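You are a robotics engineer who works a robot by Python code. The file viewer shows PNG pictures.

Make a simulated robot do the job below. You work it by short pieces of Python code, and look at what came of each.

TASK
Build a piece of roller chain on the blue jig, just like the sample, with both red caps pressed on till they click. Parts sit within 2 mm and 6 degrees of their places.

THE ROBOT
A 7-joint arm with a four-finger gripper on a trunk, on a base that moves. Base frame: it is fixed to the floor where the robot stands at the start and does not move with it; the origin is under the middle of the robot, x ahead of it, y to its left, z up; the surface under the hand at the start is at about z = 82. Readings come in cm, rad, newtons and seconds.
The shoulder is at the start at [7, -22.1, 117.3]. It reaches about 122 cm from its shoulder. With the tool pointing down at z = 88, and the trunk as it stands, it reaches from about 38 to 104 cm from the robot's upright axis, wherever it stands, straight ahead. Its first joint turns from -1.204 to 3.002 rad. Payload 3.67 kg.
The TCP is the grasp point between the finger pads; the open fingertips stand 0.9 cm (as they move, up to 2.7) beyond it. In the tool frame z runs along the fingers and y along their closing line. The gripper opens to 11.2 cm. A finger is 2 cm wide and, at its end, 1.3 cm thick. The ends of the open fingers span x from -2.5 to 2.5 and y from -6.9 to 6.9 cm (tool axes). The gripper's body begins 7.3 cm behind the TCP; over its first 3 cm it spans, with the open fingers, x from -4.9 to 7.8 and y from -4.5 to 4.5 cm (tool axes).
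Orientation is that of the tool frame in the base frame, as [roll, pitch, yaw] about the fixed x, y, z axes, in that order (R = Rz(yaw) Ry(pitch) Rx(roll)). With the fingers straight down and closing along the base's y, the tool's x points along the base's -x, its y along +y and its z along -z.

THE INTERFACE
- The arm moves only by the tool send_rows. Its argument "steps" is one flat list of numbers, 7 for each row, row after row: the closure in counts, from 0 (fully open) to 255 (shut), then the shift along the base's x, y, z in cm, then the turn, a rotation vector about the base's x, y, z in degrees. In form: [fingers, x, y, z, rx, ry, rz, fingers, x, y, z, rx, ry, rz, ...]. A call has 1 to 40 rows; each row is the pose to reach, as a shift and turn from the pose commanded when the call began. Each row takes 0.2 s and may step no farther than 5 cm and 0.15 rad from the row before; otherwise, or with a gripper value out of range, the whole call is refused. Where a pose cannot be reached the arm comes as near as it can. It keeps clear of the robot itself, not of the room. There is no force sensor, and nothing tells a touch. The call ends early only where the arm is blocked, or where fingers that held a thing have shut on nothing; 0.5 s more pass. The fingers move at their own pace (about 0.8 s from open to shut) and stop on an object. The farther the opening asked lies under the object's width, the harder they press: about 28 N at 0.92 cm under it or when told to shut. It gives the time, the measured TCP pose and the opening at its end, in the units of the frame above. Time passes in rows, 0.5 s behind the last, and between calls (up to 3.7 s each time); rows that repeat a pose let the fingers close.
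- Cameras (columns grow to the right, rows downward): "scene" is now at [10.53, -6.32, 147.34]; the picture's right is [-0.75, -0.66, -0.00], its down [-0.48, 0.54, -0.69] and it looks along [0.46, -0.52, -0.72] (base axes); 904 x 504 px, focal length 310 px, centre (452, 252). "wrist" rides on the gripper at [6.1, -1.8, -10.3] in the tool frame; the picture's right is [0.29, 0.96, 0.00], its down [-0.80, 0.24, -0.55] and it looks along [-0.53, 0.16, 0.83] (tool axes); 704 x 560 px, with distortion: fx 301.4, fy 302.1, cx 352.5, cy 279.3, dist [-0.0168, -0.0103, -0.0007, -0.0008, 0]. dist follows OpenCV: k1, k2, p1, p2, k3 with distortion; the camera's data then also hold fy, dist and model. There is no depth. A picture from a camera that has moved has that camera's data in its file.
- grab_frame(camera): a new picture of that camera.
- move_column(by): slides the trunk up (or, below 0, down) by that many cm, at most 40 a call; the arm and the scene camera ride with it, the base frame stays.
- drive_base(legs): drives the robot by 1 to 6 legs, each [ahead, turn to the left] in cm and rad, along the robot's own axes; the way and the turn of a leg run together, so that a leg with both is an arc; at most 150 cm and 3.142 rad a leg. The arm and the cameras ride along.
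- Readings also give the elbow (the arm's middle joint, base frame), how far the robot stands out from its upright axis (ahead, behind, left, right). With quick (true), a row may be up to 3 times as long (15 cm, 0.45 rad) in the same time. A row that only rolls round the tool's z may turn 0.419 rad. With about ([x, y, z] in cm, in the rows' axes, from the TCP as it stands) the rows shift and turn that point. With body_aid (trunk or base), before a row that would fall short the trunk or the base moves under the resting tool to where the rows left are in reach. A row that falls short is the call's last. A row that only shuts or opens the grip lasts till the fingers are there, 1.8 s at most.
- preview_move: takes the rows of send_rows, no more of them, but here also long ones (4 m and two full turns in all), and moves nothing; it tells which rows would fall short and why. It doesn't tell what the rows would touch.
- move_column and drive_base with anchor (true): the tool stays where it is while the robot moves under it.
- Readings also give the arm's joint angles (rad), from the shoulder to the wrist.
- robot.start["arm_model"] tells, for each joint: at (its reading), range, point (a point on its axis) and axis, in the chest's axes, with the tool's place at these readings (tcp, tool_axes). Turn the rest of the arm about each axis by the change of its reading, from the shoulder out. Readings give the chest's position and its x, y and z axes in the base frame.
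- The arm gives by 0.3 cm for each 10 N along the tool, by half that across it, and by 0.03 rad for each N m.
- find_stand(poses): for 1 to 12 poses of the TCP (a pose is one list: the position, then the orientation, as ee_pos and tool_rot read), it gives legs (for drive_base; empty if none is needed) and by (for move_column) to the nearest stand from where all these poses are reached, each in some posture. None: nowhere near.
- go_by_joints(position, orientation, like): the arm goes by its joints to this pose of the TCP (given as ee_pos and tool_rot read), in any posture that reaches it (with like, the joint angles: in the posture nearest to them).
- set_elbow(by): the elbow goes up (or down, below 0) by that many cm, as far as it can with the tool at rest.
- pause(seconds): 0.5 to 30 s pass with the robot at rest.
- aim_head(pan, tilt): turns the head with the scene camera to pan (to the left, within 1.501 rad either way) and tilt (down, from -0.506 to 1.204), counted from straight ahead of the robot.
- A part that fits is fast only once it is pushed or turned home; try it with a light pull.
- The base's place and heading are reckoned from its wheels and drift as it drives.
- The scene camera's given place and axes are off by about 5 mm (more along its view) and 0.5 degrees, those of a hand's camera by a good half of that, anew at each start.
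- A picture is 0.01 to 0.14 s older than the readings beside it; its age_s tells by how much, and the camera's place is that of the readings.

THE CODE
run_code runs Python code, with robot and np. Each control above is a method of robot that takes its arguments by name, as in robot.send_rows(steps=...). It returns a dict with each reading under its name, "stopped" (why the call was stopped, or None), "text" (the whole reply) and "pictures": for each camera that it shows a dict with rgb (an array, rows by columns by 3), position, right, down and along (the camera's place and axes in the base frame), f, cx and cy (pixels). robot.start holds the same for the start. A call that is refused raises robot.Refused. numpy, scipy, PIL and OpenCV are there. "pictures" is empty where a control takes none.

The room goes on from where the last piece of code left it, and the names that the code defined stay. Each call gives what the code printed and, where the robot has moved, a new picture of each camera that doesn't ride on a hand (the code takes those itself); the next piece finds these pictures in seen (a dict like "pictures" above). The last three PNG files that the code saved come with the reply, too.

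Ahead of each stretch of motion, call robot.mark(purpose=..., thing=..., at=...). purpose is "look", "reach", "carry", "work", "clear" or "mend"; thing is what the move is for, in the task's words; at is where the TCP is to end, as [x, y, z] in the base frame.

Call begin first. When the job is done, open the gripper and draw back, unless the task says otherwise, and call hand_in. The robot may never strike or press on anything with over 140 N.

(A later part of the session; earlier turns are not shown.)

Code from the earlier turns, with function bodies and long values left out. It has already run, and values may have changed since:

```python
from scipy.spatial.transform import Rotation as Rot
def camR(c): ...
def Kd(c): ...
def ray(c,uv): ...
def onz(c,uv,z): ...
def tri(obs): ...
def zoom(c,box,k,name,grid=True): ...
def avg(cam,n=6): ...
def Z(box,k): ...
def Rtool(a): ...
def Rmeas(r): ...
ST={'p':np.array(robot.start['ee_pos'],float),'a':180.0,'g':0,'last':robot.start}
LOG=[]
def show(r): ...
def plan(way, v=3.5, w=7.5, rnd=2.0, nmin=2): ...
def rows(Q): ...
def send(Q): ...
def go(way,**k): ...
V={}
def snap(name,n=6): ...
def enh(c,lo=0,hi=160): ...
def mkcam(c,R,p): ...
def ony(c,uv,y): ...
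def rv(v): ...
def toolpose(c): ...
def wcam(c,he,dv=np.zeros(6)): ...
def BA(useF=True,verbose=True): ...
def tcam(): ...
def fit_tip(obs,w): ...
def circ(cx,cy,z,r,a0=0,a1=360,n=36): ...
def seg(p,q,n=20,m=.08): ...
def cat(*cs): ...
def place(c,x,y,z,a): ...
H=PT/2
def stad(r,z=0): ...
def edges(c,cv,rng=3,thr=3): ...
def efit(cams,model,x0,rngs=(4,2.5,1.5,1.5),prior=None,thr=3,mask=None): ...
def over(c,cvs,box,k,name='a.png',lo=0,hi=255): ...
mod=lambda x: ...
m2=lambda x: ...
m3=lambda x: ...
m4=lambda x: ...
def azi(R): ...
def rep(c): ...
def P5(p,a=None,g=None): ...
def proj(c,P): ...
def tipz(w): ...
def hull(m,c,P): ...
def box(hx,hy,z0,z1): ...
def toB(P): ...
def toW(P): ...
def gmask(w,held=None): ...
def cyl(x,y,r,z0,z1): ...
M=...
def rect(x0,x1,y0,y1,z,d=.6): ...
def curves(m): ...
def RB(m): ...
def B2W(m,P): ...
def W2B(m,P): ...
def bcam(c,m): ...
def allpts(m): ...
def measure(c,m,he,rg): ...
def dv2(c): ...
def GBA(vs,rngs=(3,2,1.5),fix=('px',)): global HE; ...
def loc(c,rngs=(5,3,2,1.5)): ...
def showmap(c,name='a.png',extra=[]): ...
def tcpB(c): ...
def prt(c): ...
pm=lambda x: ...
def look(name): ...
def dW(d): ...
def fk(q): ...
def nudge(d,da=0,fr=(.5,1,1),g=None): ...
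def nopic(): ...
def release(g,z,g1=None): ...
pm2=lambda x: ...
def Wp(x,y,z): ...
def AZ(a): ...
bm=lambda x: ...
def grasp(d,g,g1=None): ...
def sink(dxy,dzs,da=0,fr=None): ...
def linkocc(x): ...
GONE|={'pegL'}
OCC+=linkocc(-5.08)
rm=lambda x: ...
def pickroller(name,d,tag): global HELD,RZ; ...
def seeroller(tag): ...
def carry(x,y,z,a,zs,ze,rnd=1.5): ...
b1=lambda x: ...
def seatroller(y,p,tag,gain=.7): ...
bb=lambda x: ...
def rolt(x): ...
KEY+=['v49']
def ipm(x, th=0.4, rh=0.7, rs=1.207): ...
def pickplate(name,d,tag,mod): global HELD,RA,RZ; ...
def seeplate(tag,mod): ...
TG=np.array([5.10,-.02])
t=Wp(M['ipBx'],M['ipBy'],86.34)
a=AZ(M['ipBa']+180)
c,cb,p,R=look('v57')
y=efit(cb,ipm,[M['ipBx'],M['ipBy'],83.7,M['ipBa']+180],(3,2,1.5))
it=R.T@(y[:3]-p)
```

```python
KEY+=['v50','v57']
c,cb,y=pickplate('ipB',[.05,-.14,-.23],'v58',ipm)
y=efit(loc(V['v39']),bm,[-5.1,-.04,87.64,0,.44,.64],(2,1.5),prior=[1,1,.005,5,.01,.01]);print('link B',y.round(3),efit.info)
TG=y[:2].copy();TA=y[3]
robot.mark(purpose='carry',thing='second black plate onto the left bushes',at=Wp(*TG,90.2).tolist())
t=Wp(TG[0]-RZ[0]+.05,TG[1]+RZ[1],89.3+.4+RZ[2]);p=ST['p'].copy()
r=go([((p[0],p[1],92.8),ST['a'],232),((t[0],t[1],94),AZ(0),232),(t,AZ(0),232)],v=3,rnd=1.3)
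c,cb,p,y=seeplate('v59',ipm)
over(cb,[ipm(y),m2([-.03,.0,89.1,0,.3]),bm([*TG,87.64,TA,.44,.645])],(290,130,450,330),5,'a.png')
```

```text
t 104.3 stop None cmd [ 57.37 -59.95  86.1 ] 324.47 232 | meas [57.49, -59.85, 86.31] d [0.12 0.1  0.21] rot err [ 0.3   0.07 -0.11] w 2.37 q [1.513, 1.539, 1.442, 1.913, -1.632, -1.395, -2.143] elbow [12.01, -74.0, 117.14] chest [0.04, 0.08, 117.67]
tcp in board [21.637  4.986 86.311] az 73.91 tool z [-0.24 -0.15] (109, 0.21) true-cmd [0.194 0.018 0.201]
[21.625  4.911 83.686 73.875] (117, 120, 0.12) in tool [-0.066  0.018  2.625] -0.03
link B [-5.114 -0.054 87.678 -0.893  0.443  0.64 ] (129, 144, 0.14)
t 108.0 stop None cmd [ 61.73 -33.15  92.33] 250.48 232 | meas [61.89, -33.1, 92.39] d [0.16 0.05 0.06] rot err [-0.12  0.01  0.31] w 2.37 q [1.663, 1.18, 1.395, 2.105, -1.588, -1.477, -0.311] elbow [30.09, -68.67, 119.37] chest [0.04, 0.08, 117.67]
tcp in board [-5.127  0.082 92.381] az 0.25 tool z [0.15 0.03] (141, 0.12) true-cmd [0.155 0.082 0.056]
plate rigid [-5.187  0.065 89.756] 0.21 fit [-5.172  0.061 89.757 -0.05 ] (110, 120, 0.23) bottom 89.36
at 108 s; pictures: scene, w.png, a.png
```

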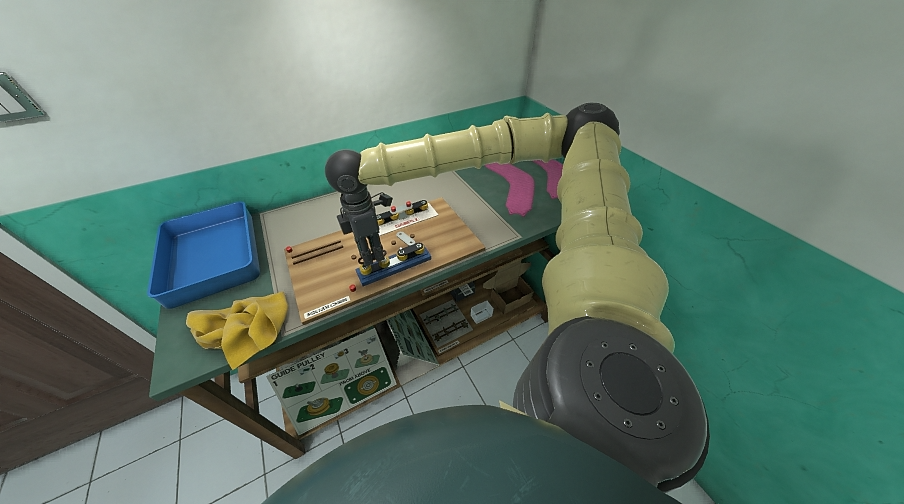

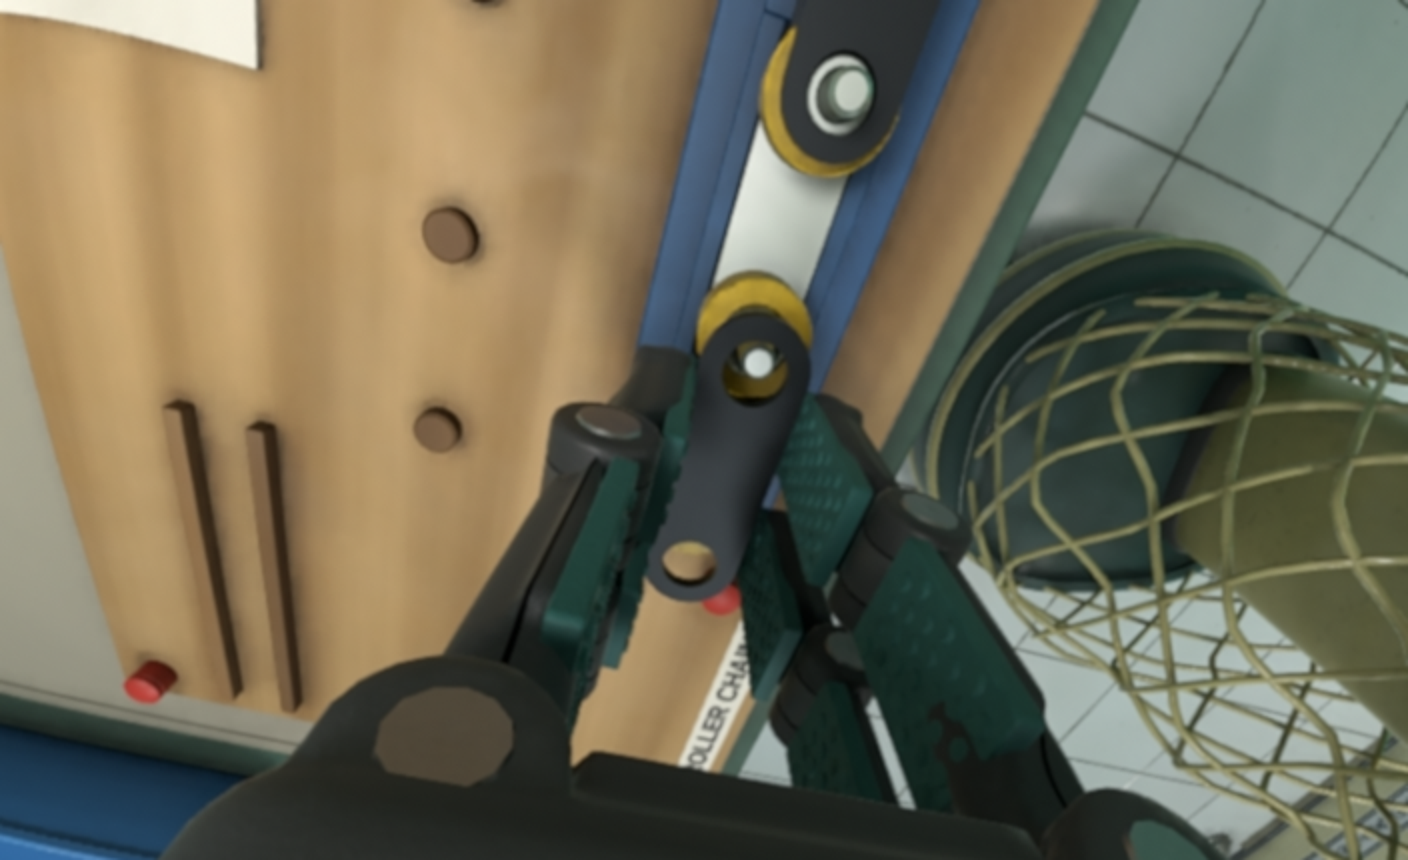

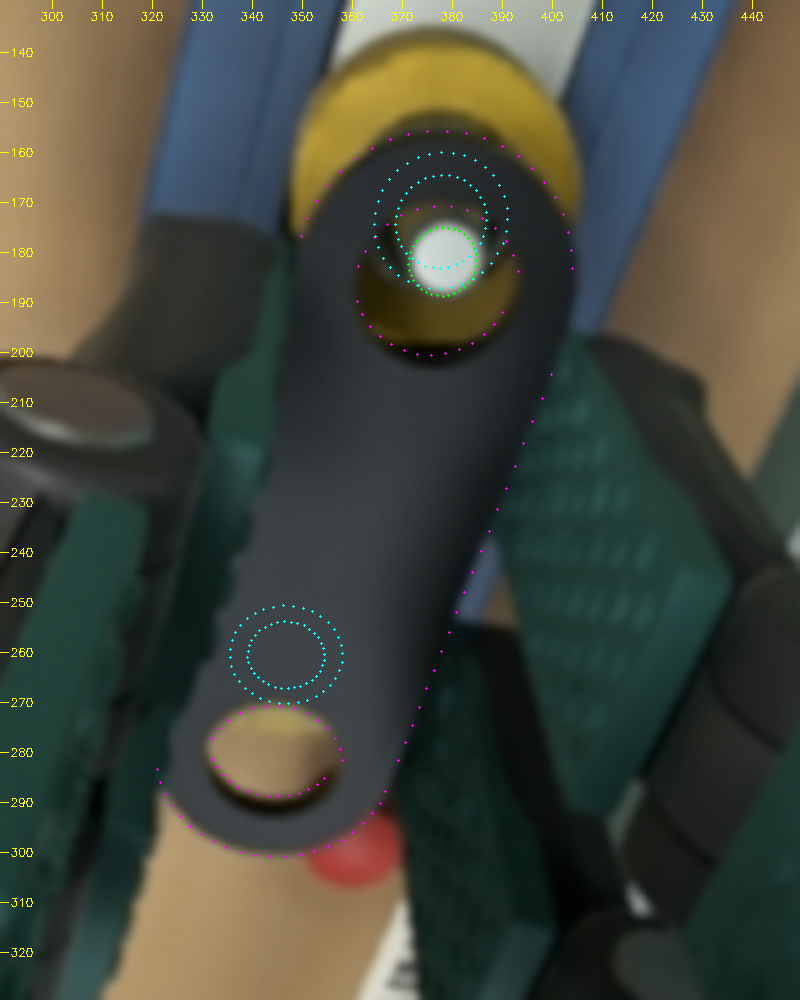

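```python
r=sink([.05,-.09],[.3,.85,1.35,1.58,1.62],-.75,[.5,.9,1,1,1])
c,cb,p,y=seeplate('v60',ipm)
over(cb,[ipm(y),m2([-.03,.0,89.1,0,.3]),bm([*TG,87.64,TA,.44,.645])],(300,135,430,310),6,'a.png');nopic()
```

```text
t 109.2 stop None cmd [ 61.63 -33.16  90.71] 249.73 232 | meas [61.7, -33.05, 90.67] d [ 0.07  0.11 -0.04] rot err [-0.12  0.01  0.14] w 2.37 q [1.648, 1.18, 1.375, 2.108, -1.609, -1.45, -0.293] elbow [30.14, -68.85, 118.86] chest [0.03, 0.09, 117.67]
tcp in board [-5.026 -0.144 90.691] az -0.64 tool z [ 0.1  -0.04] (134, 0.13) true-cmd [ 0.011  0.08  -0.014]
plate rigid [-5.088 -0.163 88.066] -0.68 fit [-5.092 -0.176 88.062 -0.69 ] (99, 120, 0.3) bottom 87.67
at 109 s; pictures: scene, a.png
```

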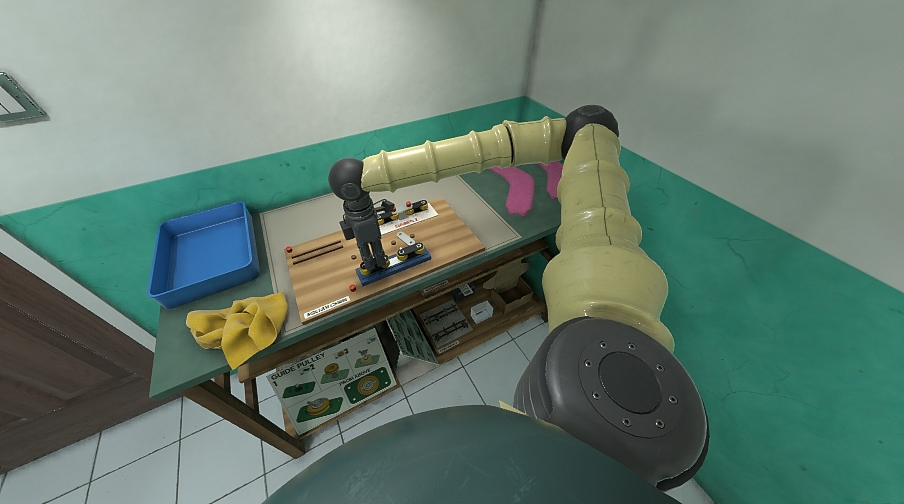

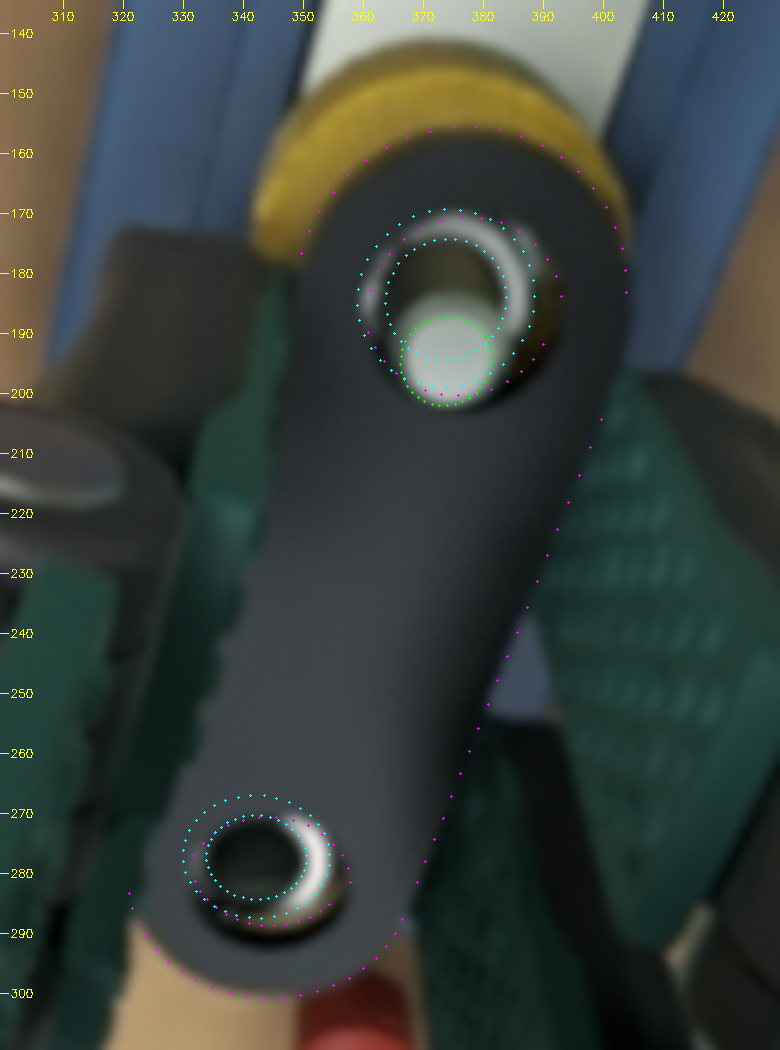

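```python
r=sink([-.02,.115],[.04,.12,.22,.36,.44],0,[.45,.85,1,1,1])
c,cb,p,y=seeplate('v61',ipm)
over(cb,[ipm(y),m2([-.03,.0,89.1,0,.3]),bm([*TG,87.64,TA,.44,.645])],(300,135,430,310),6,'a.png');nopic()
```

```text
t 110.3 stop None cmd [ 61.74 -33.18  90.27] 249.73 232 | meas [61.8, -33.07, 90.45] d [0.06 0.11 0.18] rot err [-0.12  0.01  0.14] w 2.37 q [1.646, 1.178, 1.372, 2.103, -1.613, -1.445, -0.295] elbow [30.27, -68.75, 118.8] chest [0.04, 0.09, 117.67]
tcp in board [-5.035 -0.004 90.439] az -0.6 tool z [ 0.08 -0.07] (131, 0.12) true-cmd [0.03  0.061 0.174]
plate rigid [-5.097 -0.025 87.814] -0.63 fit [-5.114 -0.043 87.768 -0.832] (103, 120, 0.27) bottom 87.41
at 110 s; pictures: scene, a.png
```

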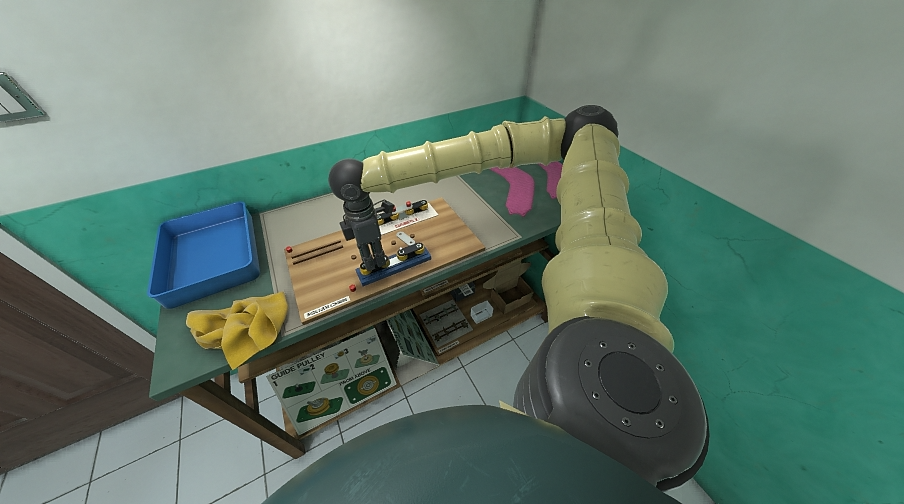

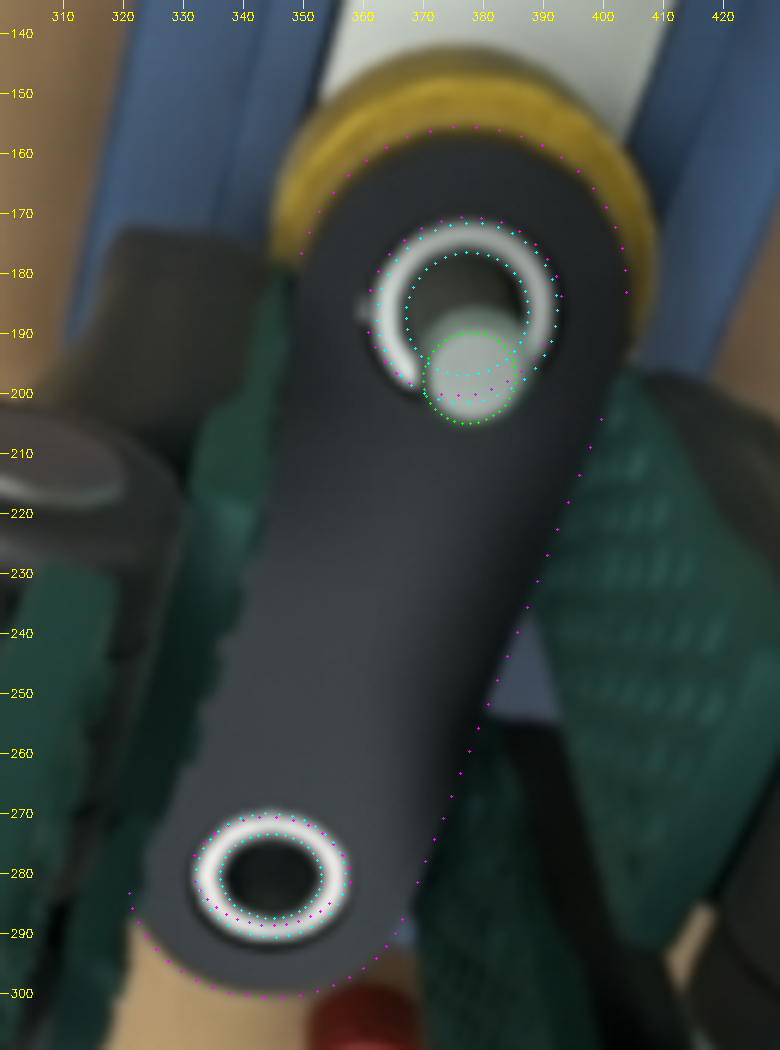

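```python
r=sink([0,-.01],[.14,.16])
c,cb,p,y=seeplate('v62',ipm)
robot.mark(purpose='clear',thing='second black plate on its bushes',at=[*ST['p'][:2],93.0])
r=release(180,93.0,192);HELD=None
OCC.append(np.r_[cyl(-H,0,1.25,87.2,87.7),cyl(-3*H,0,1.25,87.2,87.7)])
c,cb,p,R=look('v63');KEY+=['v56','v63']
GBA(KEY);print({k:round(float(x),3) for k,x in M.items()})
cb=loc(c)
y=efit(cb,bm,[-5.1,0,87.64,-.5,.44,.64],(3,2,1.5),prior=[1,1,.01,5,.01,.01]);print('link B',y.round(3),efit.info)
PINS=efit(cb,m2,[-.03,0,89.1,0,.3],(2,1.5,1));print('pins',PINS.round(3),efit.info)
over(cb,[bm(y),m2(PINS)],(280,0,480,310),4,'b.png')
ST['t']=0.
def Rcmd(a,t): return Rtool(a)@rv([0,t,0])
def rows(Q):
    o=[];R0=Rcmd(ST['a'],ST['t'])
    for q in Q:
        t=q[5] if len(q)>5 else ST['t']
        o+=[int(round(q[4])),*[float(x) for x in (q[:3]-ST['p'])],*[float(x) for x in Rot.from_matrix(Rcmd(q[3],t)@R0.T).as_rotvec(degrees=True)]]
    return o
def send(Q):
    Q=np.array(Q,float)
    r=robot.send_rows(steps=rows(Q))
    ST.update(p=Q[-1,:3].copy(),a=float(Q[-1,3]),g=int(round(Q[-1,4])),last=r)
    if Q.shape[1]>5: ST['t']=float(Q[-1,5])
    LOG.append((Q[-1].copy(),{k:v for k,v in r.items() if k!='pictures'}));show(r)
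    if r['stopped']: print(r['text'])
    return r
def withtilt(Q,t,frac=.65):
    u=np.clip(np.arange(1,len(Q)+1)/(len(Q)*frac),0,1);u=u*u*(3-2*u);return np.c_[Q,ST['t']+(t-ST['t'])*u]
ax=rv([0,0,M['opa']])[:2,0];lt=rv([0,0,M['opa']])[:2,1];oc=np.array([M['opx'],M['opy']])
for i in(0,1):
    d=np.array([M['dx']+(1.5-i)*M['dp'],M['dy']])-oc;print('stud',(d@ax).round(3),(d@lt).round(3))
q=oc-2.65*ax+.15*lt
t=Wp(*q,87.3);a=AZ(M['opa'])
robot.mark(purpose='reach',thing='light outer plate',at=Wp(*q,86.5).tolist())
r=send(withtilt(plan([((t[0],t[1],93),a,180),(t,a,180)],v=3,rnd=1.5,w=7.2),-6))
c,cb,p,R=look('v64')
opm=lambda x:place(cat(stad(1.21),circ(H,0,0,.44),circ(-H,0,0,.44)),*x[:4])
y=efit(cb,opm,[M['opx'],M['opy'],83.7,M['opa']],(3,2,1.5));print(y.round(3),efit.info)
def corners(p,R,w):
    for nm,v in(('+low',(2.5,-w/2,2.92)),('-low',(2.5,w/2,2.92)),('+far',(-2.5,-w/2,2.92))):
        q=p+R@np.array(v);d=q[:2]-oc;print(nm,'along %.2f lat %.2f z %.2f'%(d@ax,d@lt,q[2]))
corners(p,R,c['w'])
```

```text
t 110.9 stop None cmd [ 61.73 -33.18  90.11] 249.73 232 | meas [61.74, -33.17, 90.21] d [0.01 0.01 0.1 ] rot err [-0.12  0.01  0.14] w 2.37 q [1.644, 1.178, 1.368, 2.103, -1.614, -1.443, -0.295] elbow [30.27, -68.75, 118.8] chest [0.04, 0.08, 117.67]
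tcp in board [-5.012 -0.017 90.235] az -0.64 tool z [ 0.12 -0.04] (130, 0.16) true-cmd [0.02 0.04 0.13]
plate rigid [-5.072 -0.036 87.61 ] -0.67 fit [-5.098 -0.038 87.61  -1.255] (104, 120, 0.4) bottom 87.21
t 112.6 stop None cmd [ 61.73 -33.18  93.  ] 249.73 180 | meas [61.79, -33.09, 93.16] d [0.06 0.09 0.16] rot err [0.03 0.09 0.14] w 3.27 q [1.689, 1.182, 1.377, 2.11, -1.574, -1.477, -0.297] elbow [29.87, -68.9, 119.69] chest [0.03, 0.09, 117.67]
tcp in board [-5.031 -0.073 93.089] az -0.63 tool z [ 0.02 -0.13] (185, 0.14) true-cmd [-0.028  0.076  0.092]
HE [-0.058 -0.25   0.038 -0.068 -0.314  0.115] sd [0.014 0.013 0.038 0.023 0.022 0.033] med res px 0.1567716870799888
{'x0': 60.108, 'y0': -37.864, 'az': 250.482, 'tx': 0.026, 'ty': 0.031, 'jx': 9.991, 'jy': 2.782, 'jz': 84.838, 'bx0': 3.835, 'bx1': 9.365, 'by': 1.76, 'bz': 85.267, 'pz': 86.734, 'pr': 0.298, 'px': 7.62, 'dx': -0.007, 'dp': 5.997, 'dy': 8.501, 'dz': 83.926, 'dr': 0.697, 'cx0': -0.517, 'cx1': 20.489, 'cy0': 13.597, 'cy1': 21.043, 'cz': 83.592, 'ex0': -26.003, 'ex1': 25.963, 'ey0': -6.032, 'ey1': 22.001, 'ez': 83.225, 'rz': 84.735, 'ro': 1.416, 'ri': 0.838, 'kz': 84.515, 'kr': 0.744, 'hz': 85.634, 'ho': 0.6, 'hi': 0.416, 'iz': 83.682, 'oz': 83.716, 'ir': 0.695, 'orr': 0.407, 'sr': 1.212, 'rollRx': 23.397, 'rollRy': -3.614, 'rollMx': -14.585, 'rollMy': 7.896, 'rollLx': -21.881, 'rollLy': 5.143, 'rollFx': -13.965, 'rollFy': 19.033, 'capNx': -12.36, 'capNy': -2.417, 'capFx': -24.521, 'capFy': 20.121, 'ipAx': 15.628, 'ipAy': -2.049, 'ipAa': -7.879, 'ipBx': 21.668, 'ipBy': 4.955, 'ipBa': -106.016, 'opx': 6.806, 'opy': 8.429, 'opa': -73.877, 'blAx': 16.436, 'blAy': 4.656, 'blAa': -84.594, 'blBx': -5.48, 'blBy': 11.668, 'blBa': -90.722}
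link B [-5.056 -0.009 87.659 -0.535  0.44   0.65 ] (134, 144, 0.18)
pins [-0.011 -0.008 89.065  0.349  0.297] (72, 72, 0.14)
stud 0.538 2.117
stud -1.128 -3.644
t 116.0 stop None cmd [ 68.41 -47.4   87.3 ] 176.61 180 | meas [68.31, -47.32, 87.22] d [-0.1   0.08 -0.08] rot err [-0.39 -6.    0.09] w 3.27 q [1.618, 1.286, 1.346, 1.888, -1.681, -1.314, 0.677] elbow [24.89, -70.89, 117.86] chest [0.04, 0.08, 117.64]
tcp in board [ 6.26  10.9   87.226] az -73.85 tool z [-1.68  5.69] (200, 0.16) true-cmd [-0.126 -0.005 -0.074]
[  6.802   8.432  83.722 -74.019] (152, 152, 0.37)
+low along -0.34 lat 1.80 z 84.06
-low along -0.34 lat -1.47 z 84.06
+far along -5.31 lat 1.79 z 84.58
at 116 s; pictures: scene, b.png, w.png
```

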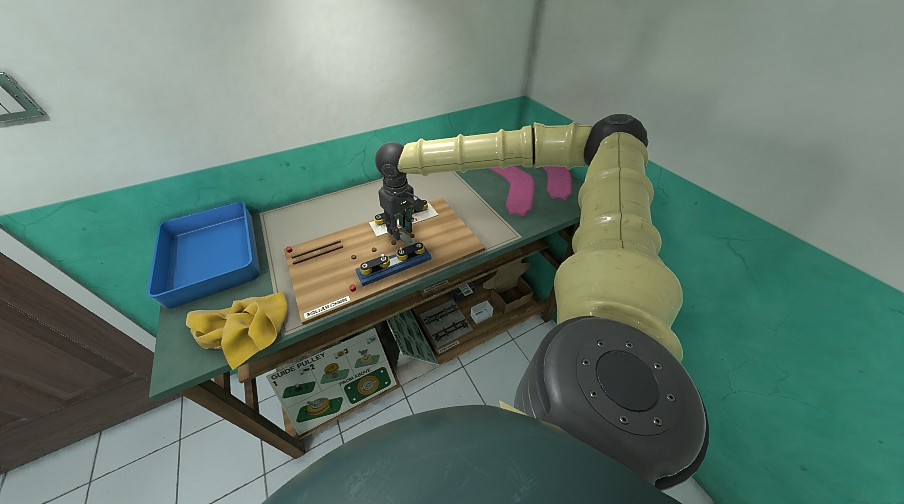

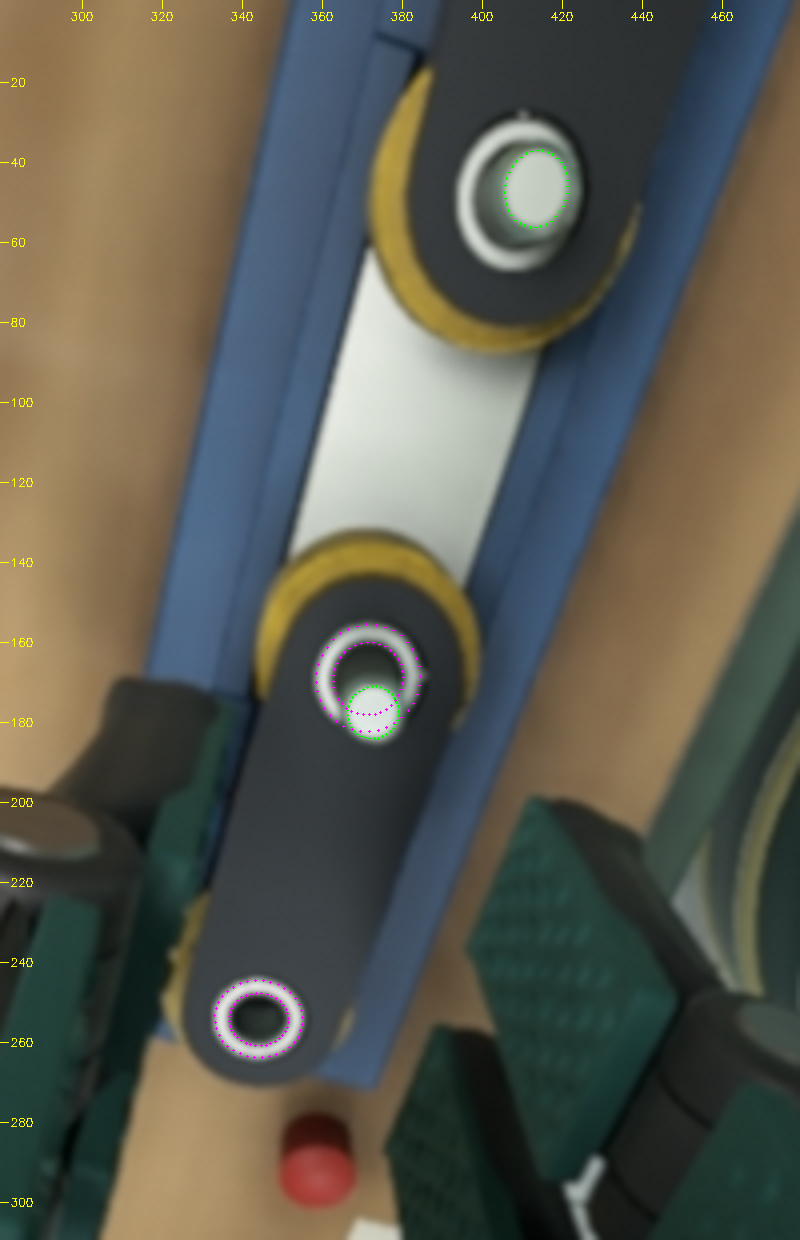

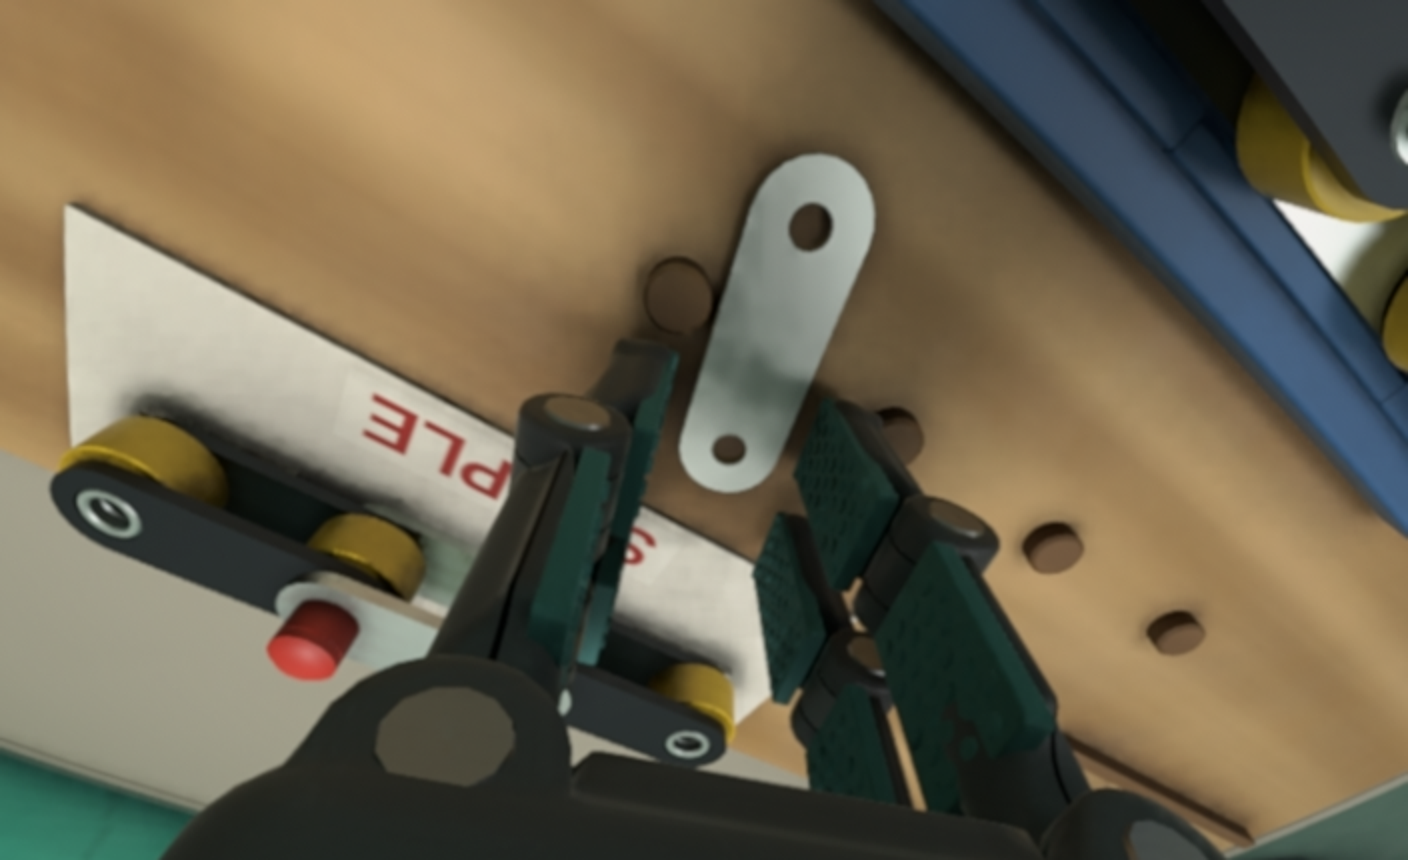

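```python
KEY+=['v64']
r=sink(-.09*ax,[.2,.52,.72,.74],-.1,[.7,1,1,1])
c,cb,p,R=look('v65');corners(p,R,c['w'])
y=efit(cb,opm,[M['opx'],M['opy'],83.7,M['opa']],(3,2,1.5));print(y.round(3),efit.info)
zoom(enh(c,0,200),(270,50,490,300),4,'a.png');nopic()
```

```text
t 117.0 stop None cmd [ 68.5  -47.41  86.56] 176.51 180 | meas [68.37, -47.35, 86.5] d [-0.13  0.06 -0.06] rot err [-0.39 -6.    0.19] w 3.27 q [1.613, 1.281, 1.339, 1.883, -1.686, -1.304, 0.677] elbow [25.4, -70.77, 117.57] chest [0.05, 0.08, 117.64]
tcp in board [ 6.176 11.023 86.559] az -73.82 tool z [-1.67  5.72] (193, 0.18) true-cmd [-0.071  0.039 -0.001]
+low along -0.49 lat 1.75 z 83.39
-low along -0.48 lat -1.52 z 83.40
+far along -5.46 lat 1.75 z 83.91
[  6.802   8.434  83.72  -74.01 ] (152, 152, 0.37)
at 117 s; pictures: scene, a.png
```

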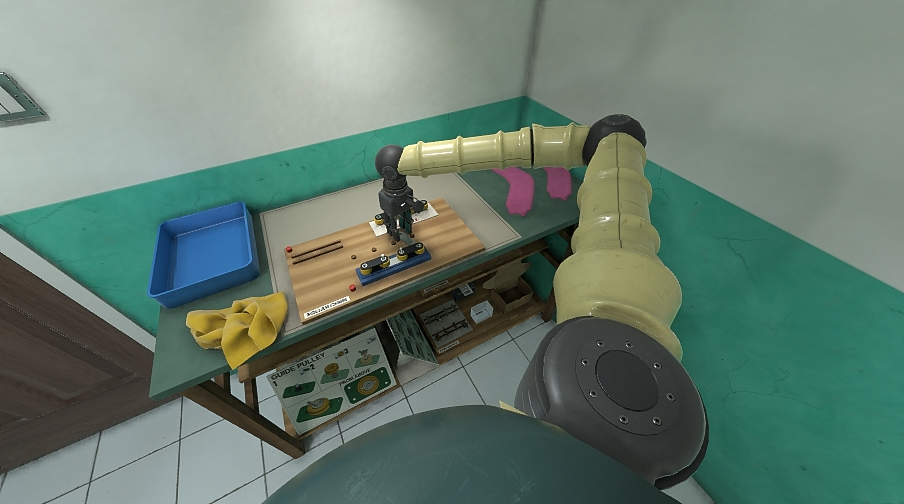

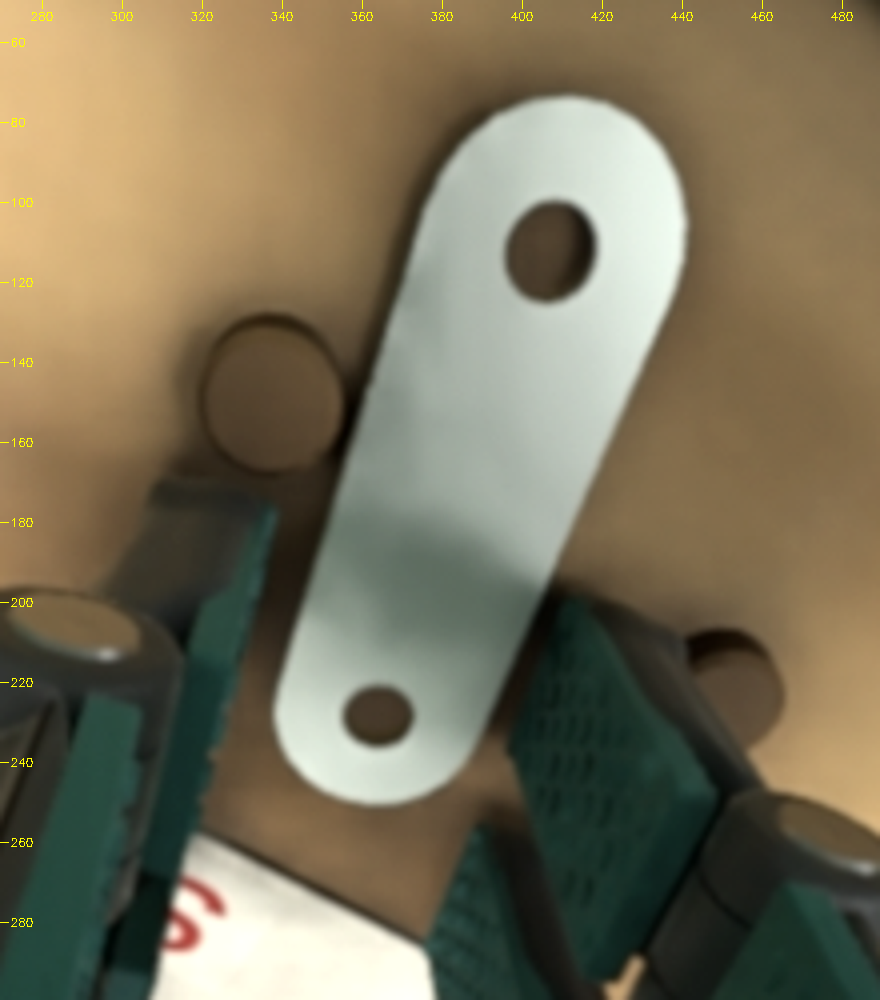

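```python
r=grasp([*(-.11*lt),-.16],232,184)
GONE.add('op');HELD=[np.r_[cyl(5.45,0,1.22,1.9,2.6),cyl(.4,0,1.22,2.5,3.2)]]
c,cb,p,R=look('v66');corners(p,R,c['w'])
def op6(x):
    cv=cat(circ(H,0,0,1.212,-90,90,24),circ(-H,0,0,1.212,120,270,20),seg((H,1.212,0),(0,1.212,0),12),seg((-H,-1.212,0),(H,-1.212,0)),circ(H,0,0,.42),circ(-H,0,0,.42))
    R_=rv([0,0,x[3]])@rv([x[4],x[5],0]);return cv[0]@R_.T+x[:3],cv[1]@R_.T
print('before',efit(loc(V['v65']),op6,[M['opx'],M['opy'],83.72,M['opa'],0,0],(3,2,1.5)).round(3),efit.info)
y=efit(cb,op6,[M['opx'],M['opy'],83.72,M['opa'],0,0],(4,2,1.5));print(y.round(3),efit.info)
y0=efit(cb,op6,[*y[:2],83.71,y[3],0,0],(2,1.5),prior=[1,1,.002,5,.01,.01]);print(y0.round(3),efit.info)
RZ=R.T@(y0[:3]-p);RR=R.T@rv([0,0,y0[3]]);print(RZ)
over(cb,[op6(y0)],(270,50,490,300),4);nopic()
```

```text
t 118.2 stop None cmd [ 68.51 -47.3   86.4 ] 176.51 232 | meas [68.37, -47.2, 86.52] d [-0.14  0.1   0.12] rot err [-0.26 -5.9   0.2 ] w 2.41 q [1.613, 1.281, 1.339, 1.885, -1.684, -1.302, 0.679] elbow [25.4, -70.77, 117.57] chest [0.04, 0.08, 117.64]
tcp in board [ 6.049 10.914 86.501] az -73.83 tool z [-1.79  5.57] (78, 0.14) true-cmd [-0.138  0.086  0.101]
+low along -0.41 lat 1.16 z 83.34
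-low along -0.41 lat -1.25 z 83.34
+far along -5.38 lat 1.16 z 83.85
before [  6.799   8.433  83.693 -73.969  -0.874   0.084] (148, 148, 0.14)
[  6.772   8.394  83.697 -73.828  -0.896   0.065] (146, 148, 0.16)
[  6.772   8.391  83.71  -73.77   -0.     -0.   ] (146, 148, 0.16)
[2.89531226 0.00061439 2.50820854]
at 118 s; pictures: scene, a.png
```

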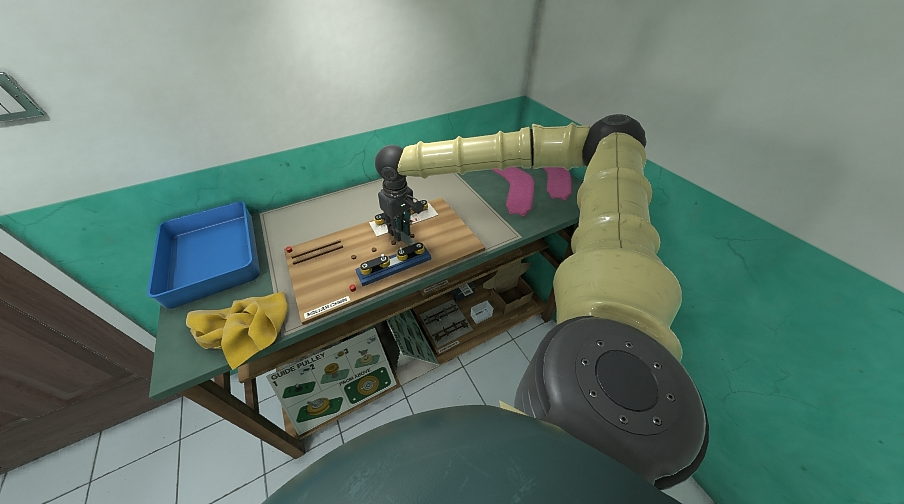

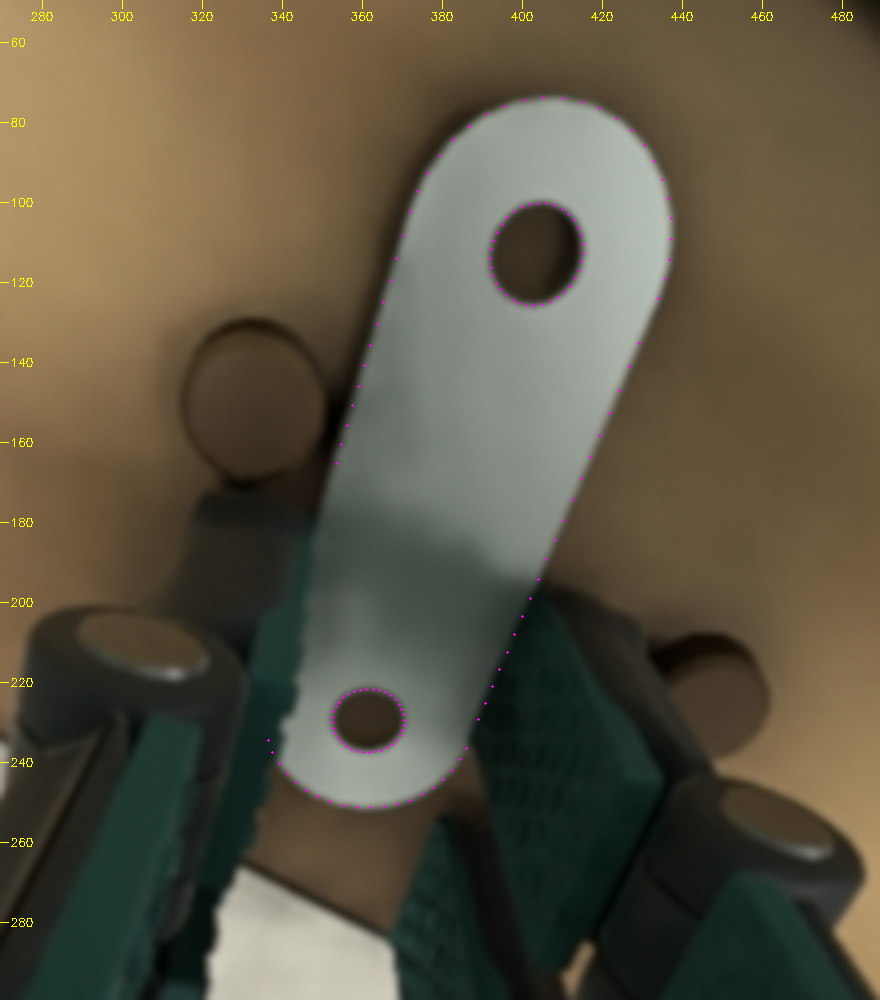

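```python
def seeop(tag):
    c,cb,p,R=look(tag);q=p+R@RZ;Rp=R@RR;e=Rot.from_matrix(Rp).as_euler('xyz',degrees=True)
    y=efit(cb,op6,[*q,e[2],e[0],e[1]],(4,2,1.5,1));print('rigid',q.round(3),e[[2,0,1]].round(2),'fit',y.round(3),efit.info,'bottom',round(q[2]-.4,2));return c,cb,p,np.r_[q,e[2],e[0],e[1]],y
a=PINS[3]-.1;off=Rcmd(a,-5.9)@RZ
t=Wp(PINS[0]-off[0]+.05,PINS[1]-off[1],89.82-off[2]);p0=ST['p'].copy()
robot.mark(purpose='carry',thing='light outer plate onto the two pins',at=[t[0],t[1],90.85])
r=go([((p0[0],p0[1],93.3),ST['a'],232),((t[0],t[1],94.2),AZ(a),232),(t,AZ(a),232)],v=2.6,w=7,rnd=1.2)
c,cb,p,y,yf=seeop('v67')
over(cb,[op6(y),m2(PINS)],(310,50,470,280),5)
```

```text
t 121.7 stop None cmd [ 60.95 -35.43  92.61] 250.73 232 | meas [61.08, -35.46, 92.6] d [ 0.13 -0.03 -0.01] rot err [ 5.76 -1.92 -0.05] w 2.41 q [1.623, 1.272, 1.435, 2.114, -1.559, -1.393, -0.398] elbow [25.87, -70.58, 118.81] chest [-0.05, -0.16, 118.19]
tcp in board [-2.631  0.102 92.641] az 0.24 tool z [-6.1 -0.2] (176, 0.13) true-cmd [0.129 0.004 0.029]
rigid [-0.019  0.105 89.839] [ 0.3  -0.    0.25] fit [-0.021  0.097 89.774 -0.11  -0.731  1.341] (145, 148, 0.15) bottom 89.44
at 122 s; pictures: scene, w.png, a.png
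```

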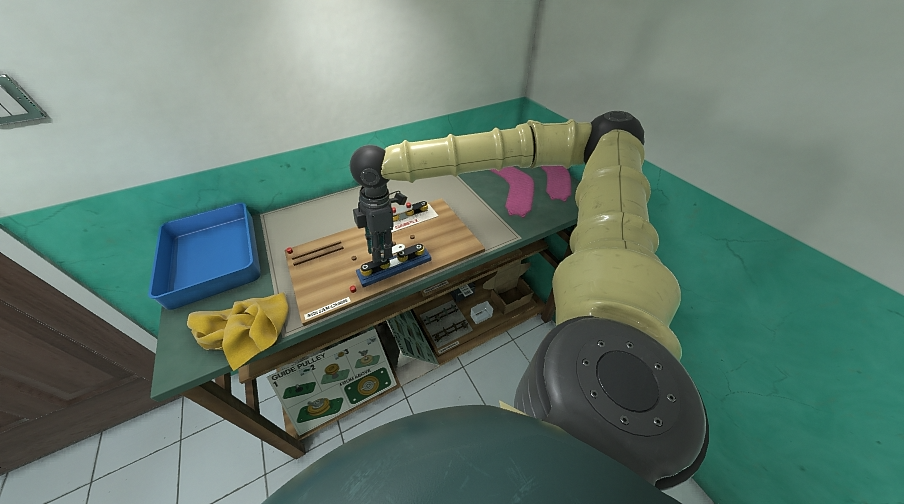

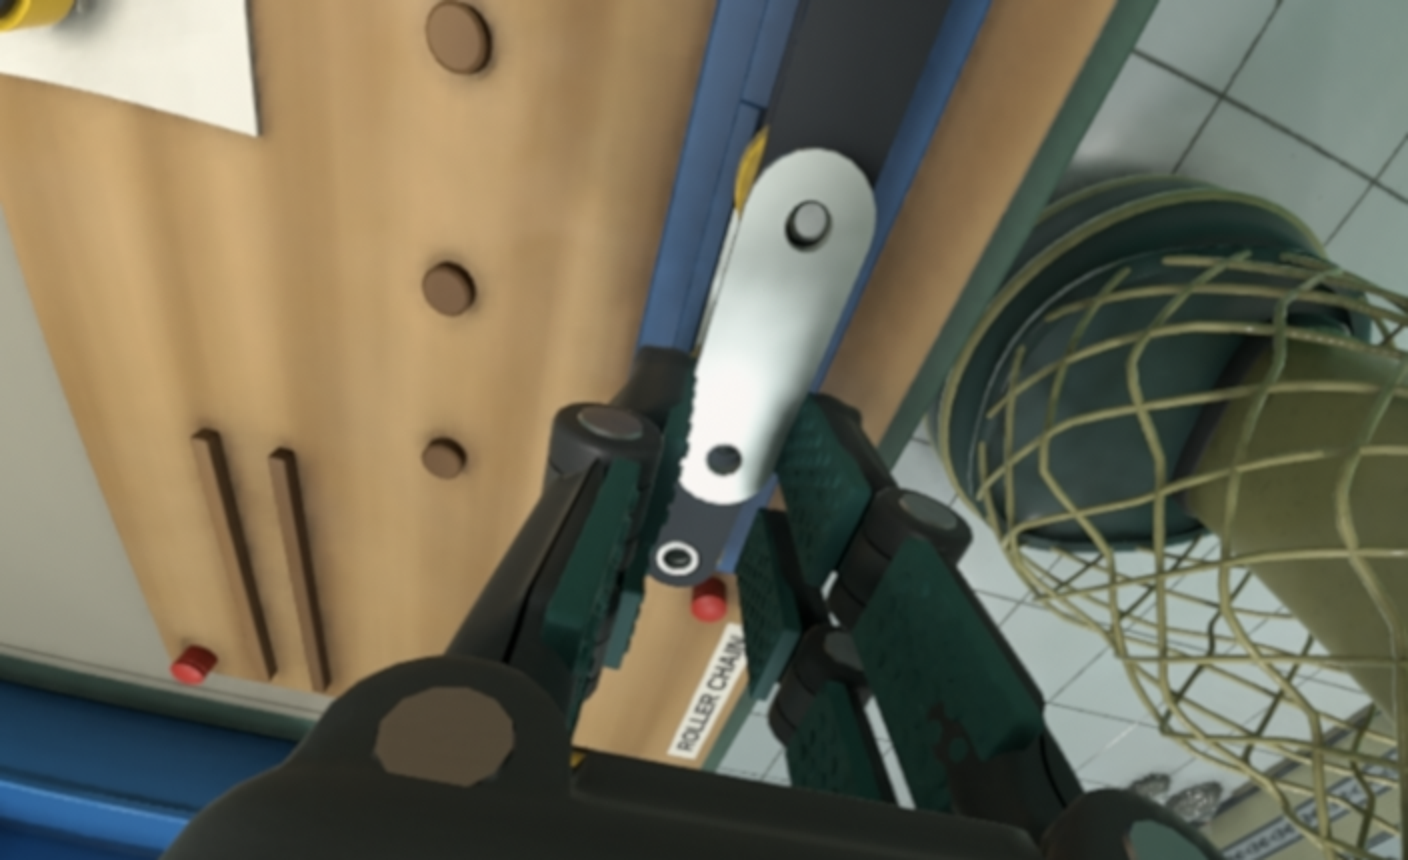

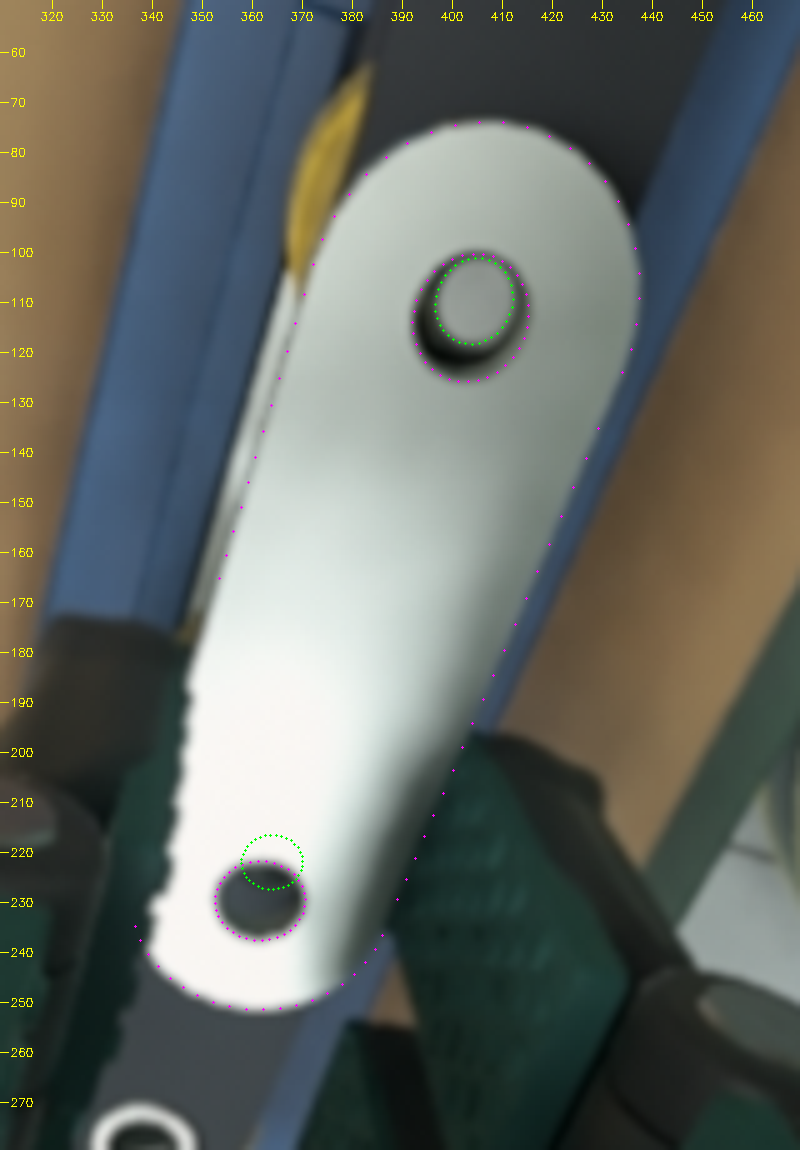

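```python
r=sink([.005,-.07],[.08,.18,.24,.24],.1,[.4,.8,1,1])
c,cb,p,y,yf=seeop('v68')
over(cb,[op6(y),m2(PINS)],(310,50,470,280),4);nopic()
```

```text
t 122.6 stop None cmd [ 60.88 -35.41  92.37] 250.83 232 | meas [60.95, -35.31, 92.44] d [0.07 0.1  0.07] rot err [ 5.93 -1.97 -0.03] w 2.41 q [1.623, 1.276, 1.431, 2.119, -1.562, -1.389, -0.396] elbow [25.67, -70.75, 118.8] chest [-0.03, -0.15, 118.19]
tcp in board [-2.576 -0.059 92.471] az 0.2 tool z [-6.16 -0.14] (173, 0.12) true-cmd [ 0.028 -0.012  0.098]
rigid [ 0.032 -0.055 89.666] [0.26 0.05 0.31] fit [ 0.031 -0.065 89.625  0.296 -1.324  0.747] (144, 148, 0.18) bottom 89.27
at 123 s; pictures: scene, a.png
```

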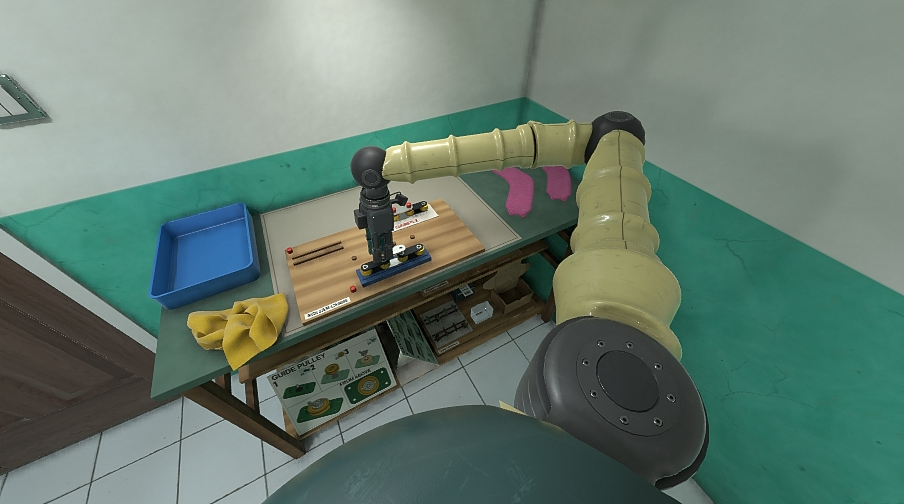

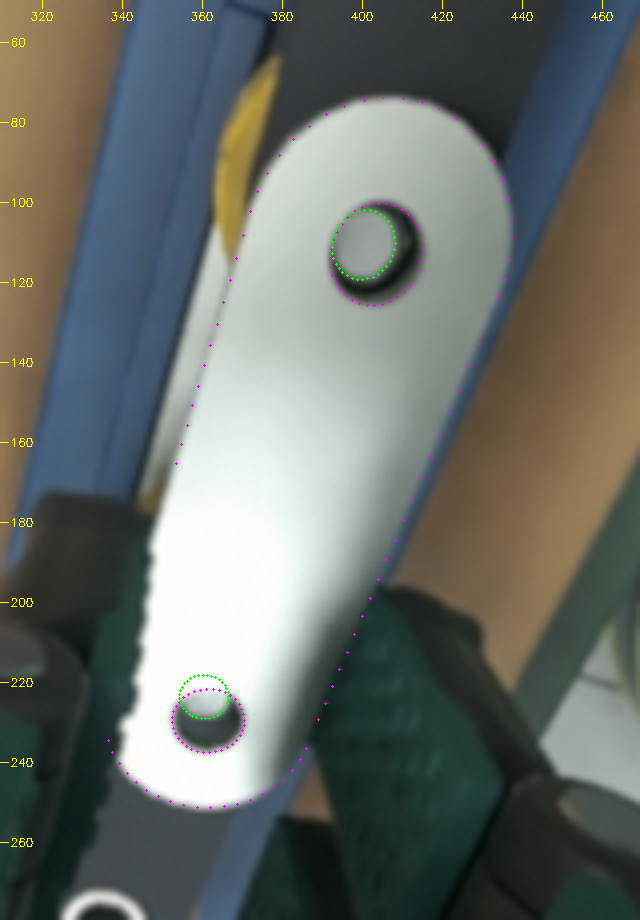

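```python
r=sink([-.02,.04],[.1,.22,.36,.5],0,[.6,1,1,1])
c,cb,p,y,yf=seeop('v69')
over(cb,[op6(y),m2(PINS)],(310,50,470,280),4);nopic()
```

```text
t 123.7 stop None cmd [ 60.93 -35.4   91.87] 250.83 232 | meas [60.95, -35.38, 91.97] d [0.02 0.02 0.1 ] rot err [ 5.82 -1.93 -0.15] w 2.41 q [1.618, 1.272, 1.426, 2.117, -1.569, -1.381, -0.394] elbow [25.73, -70.99, 118.64] chest [-0.04, -0.15, 118.19]
tcp in board [-2.672 -0.062 91.946] az 0.19 tool z [-6.09 -0.14] (177, 0.12) true-cmd [0.013 0.074 0.074]
rigid [-0.06  -0.059 89.145] [0.25 0.04 0.24] fit [-0.064 -0.066 89.058 -0.001 -2.569  0.914] (145, 148, 0.15) bottom 88.74
at 124 s; pictures: scene, a.png
```

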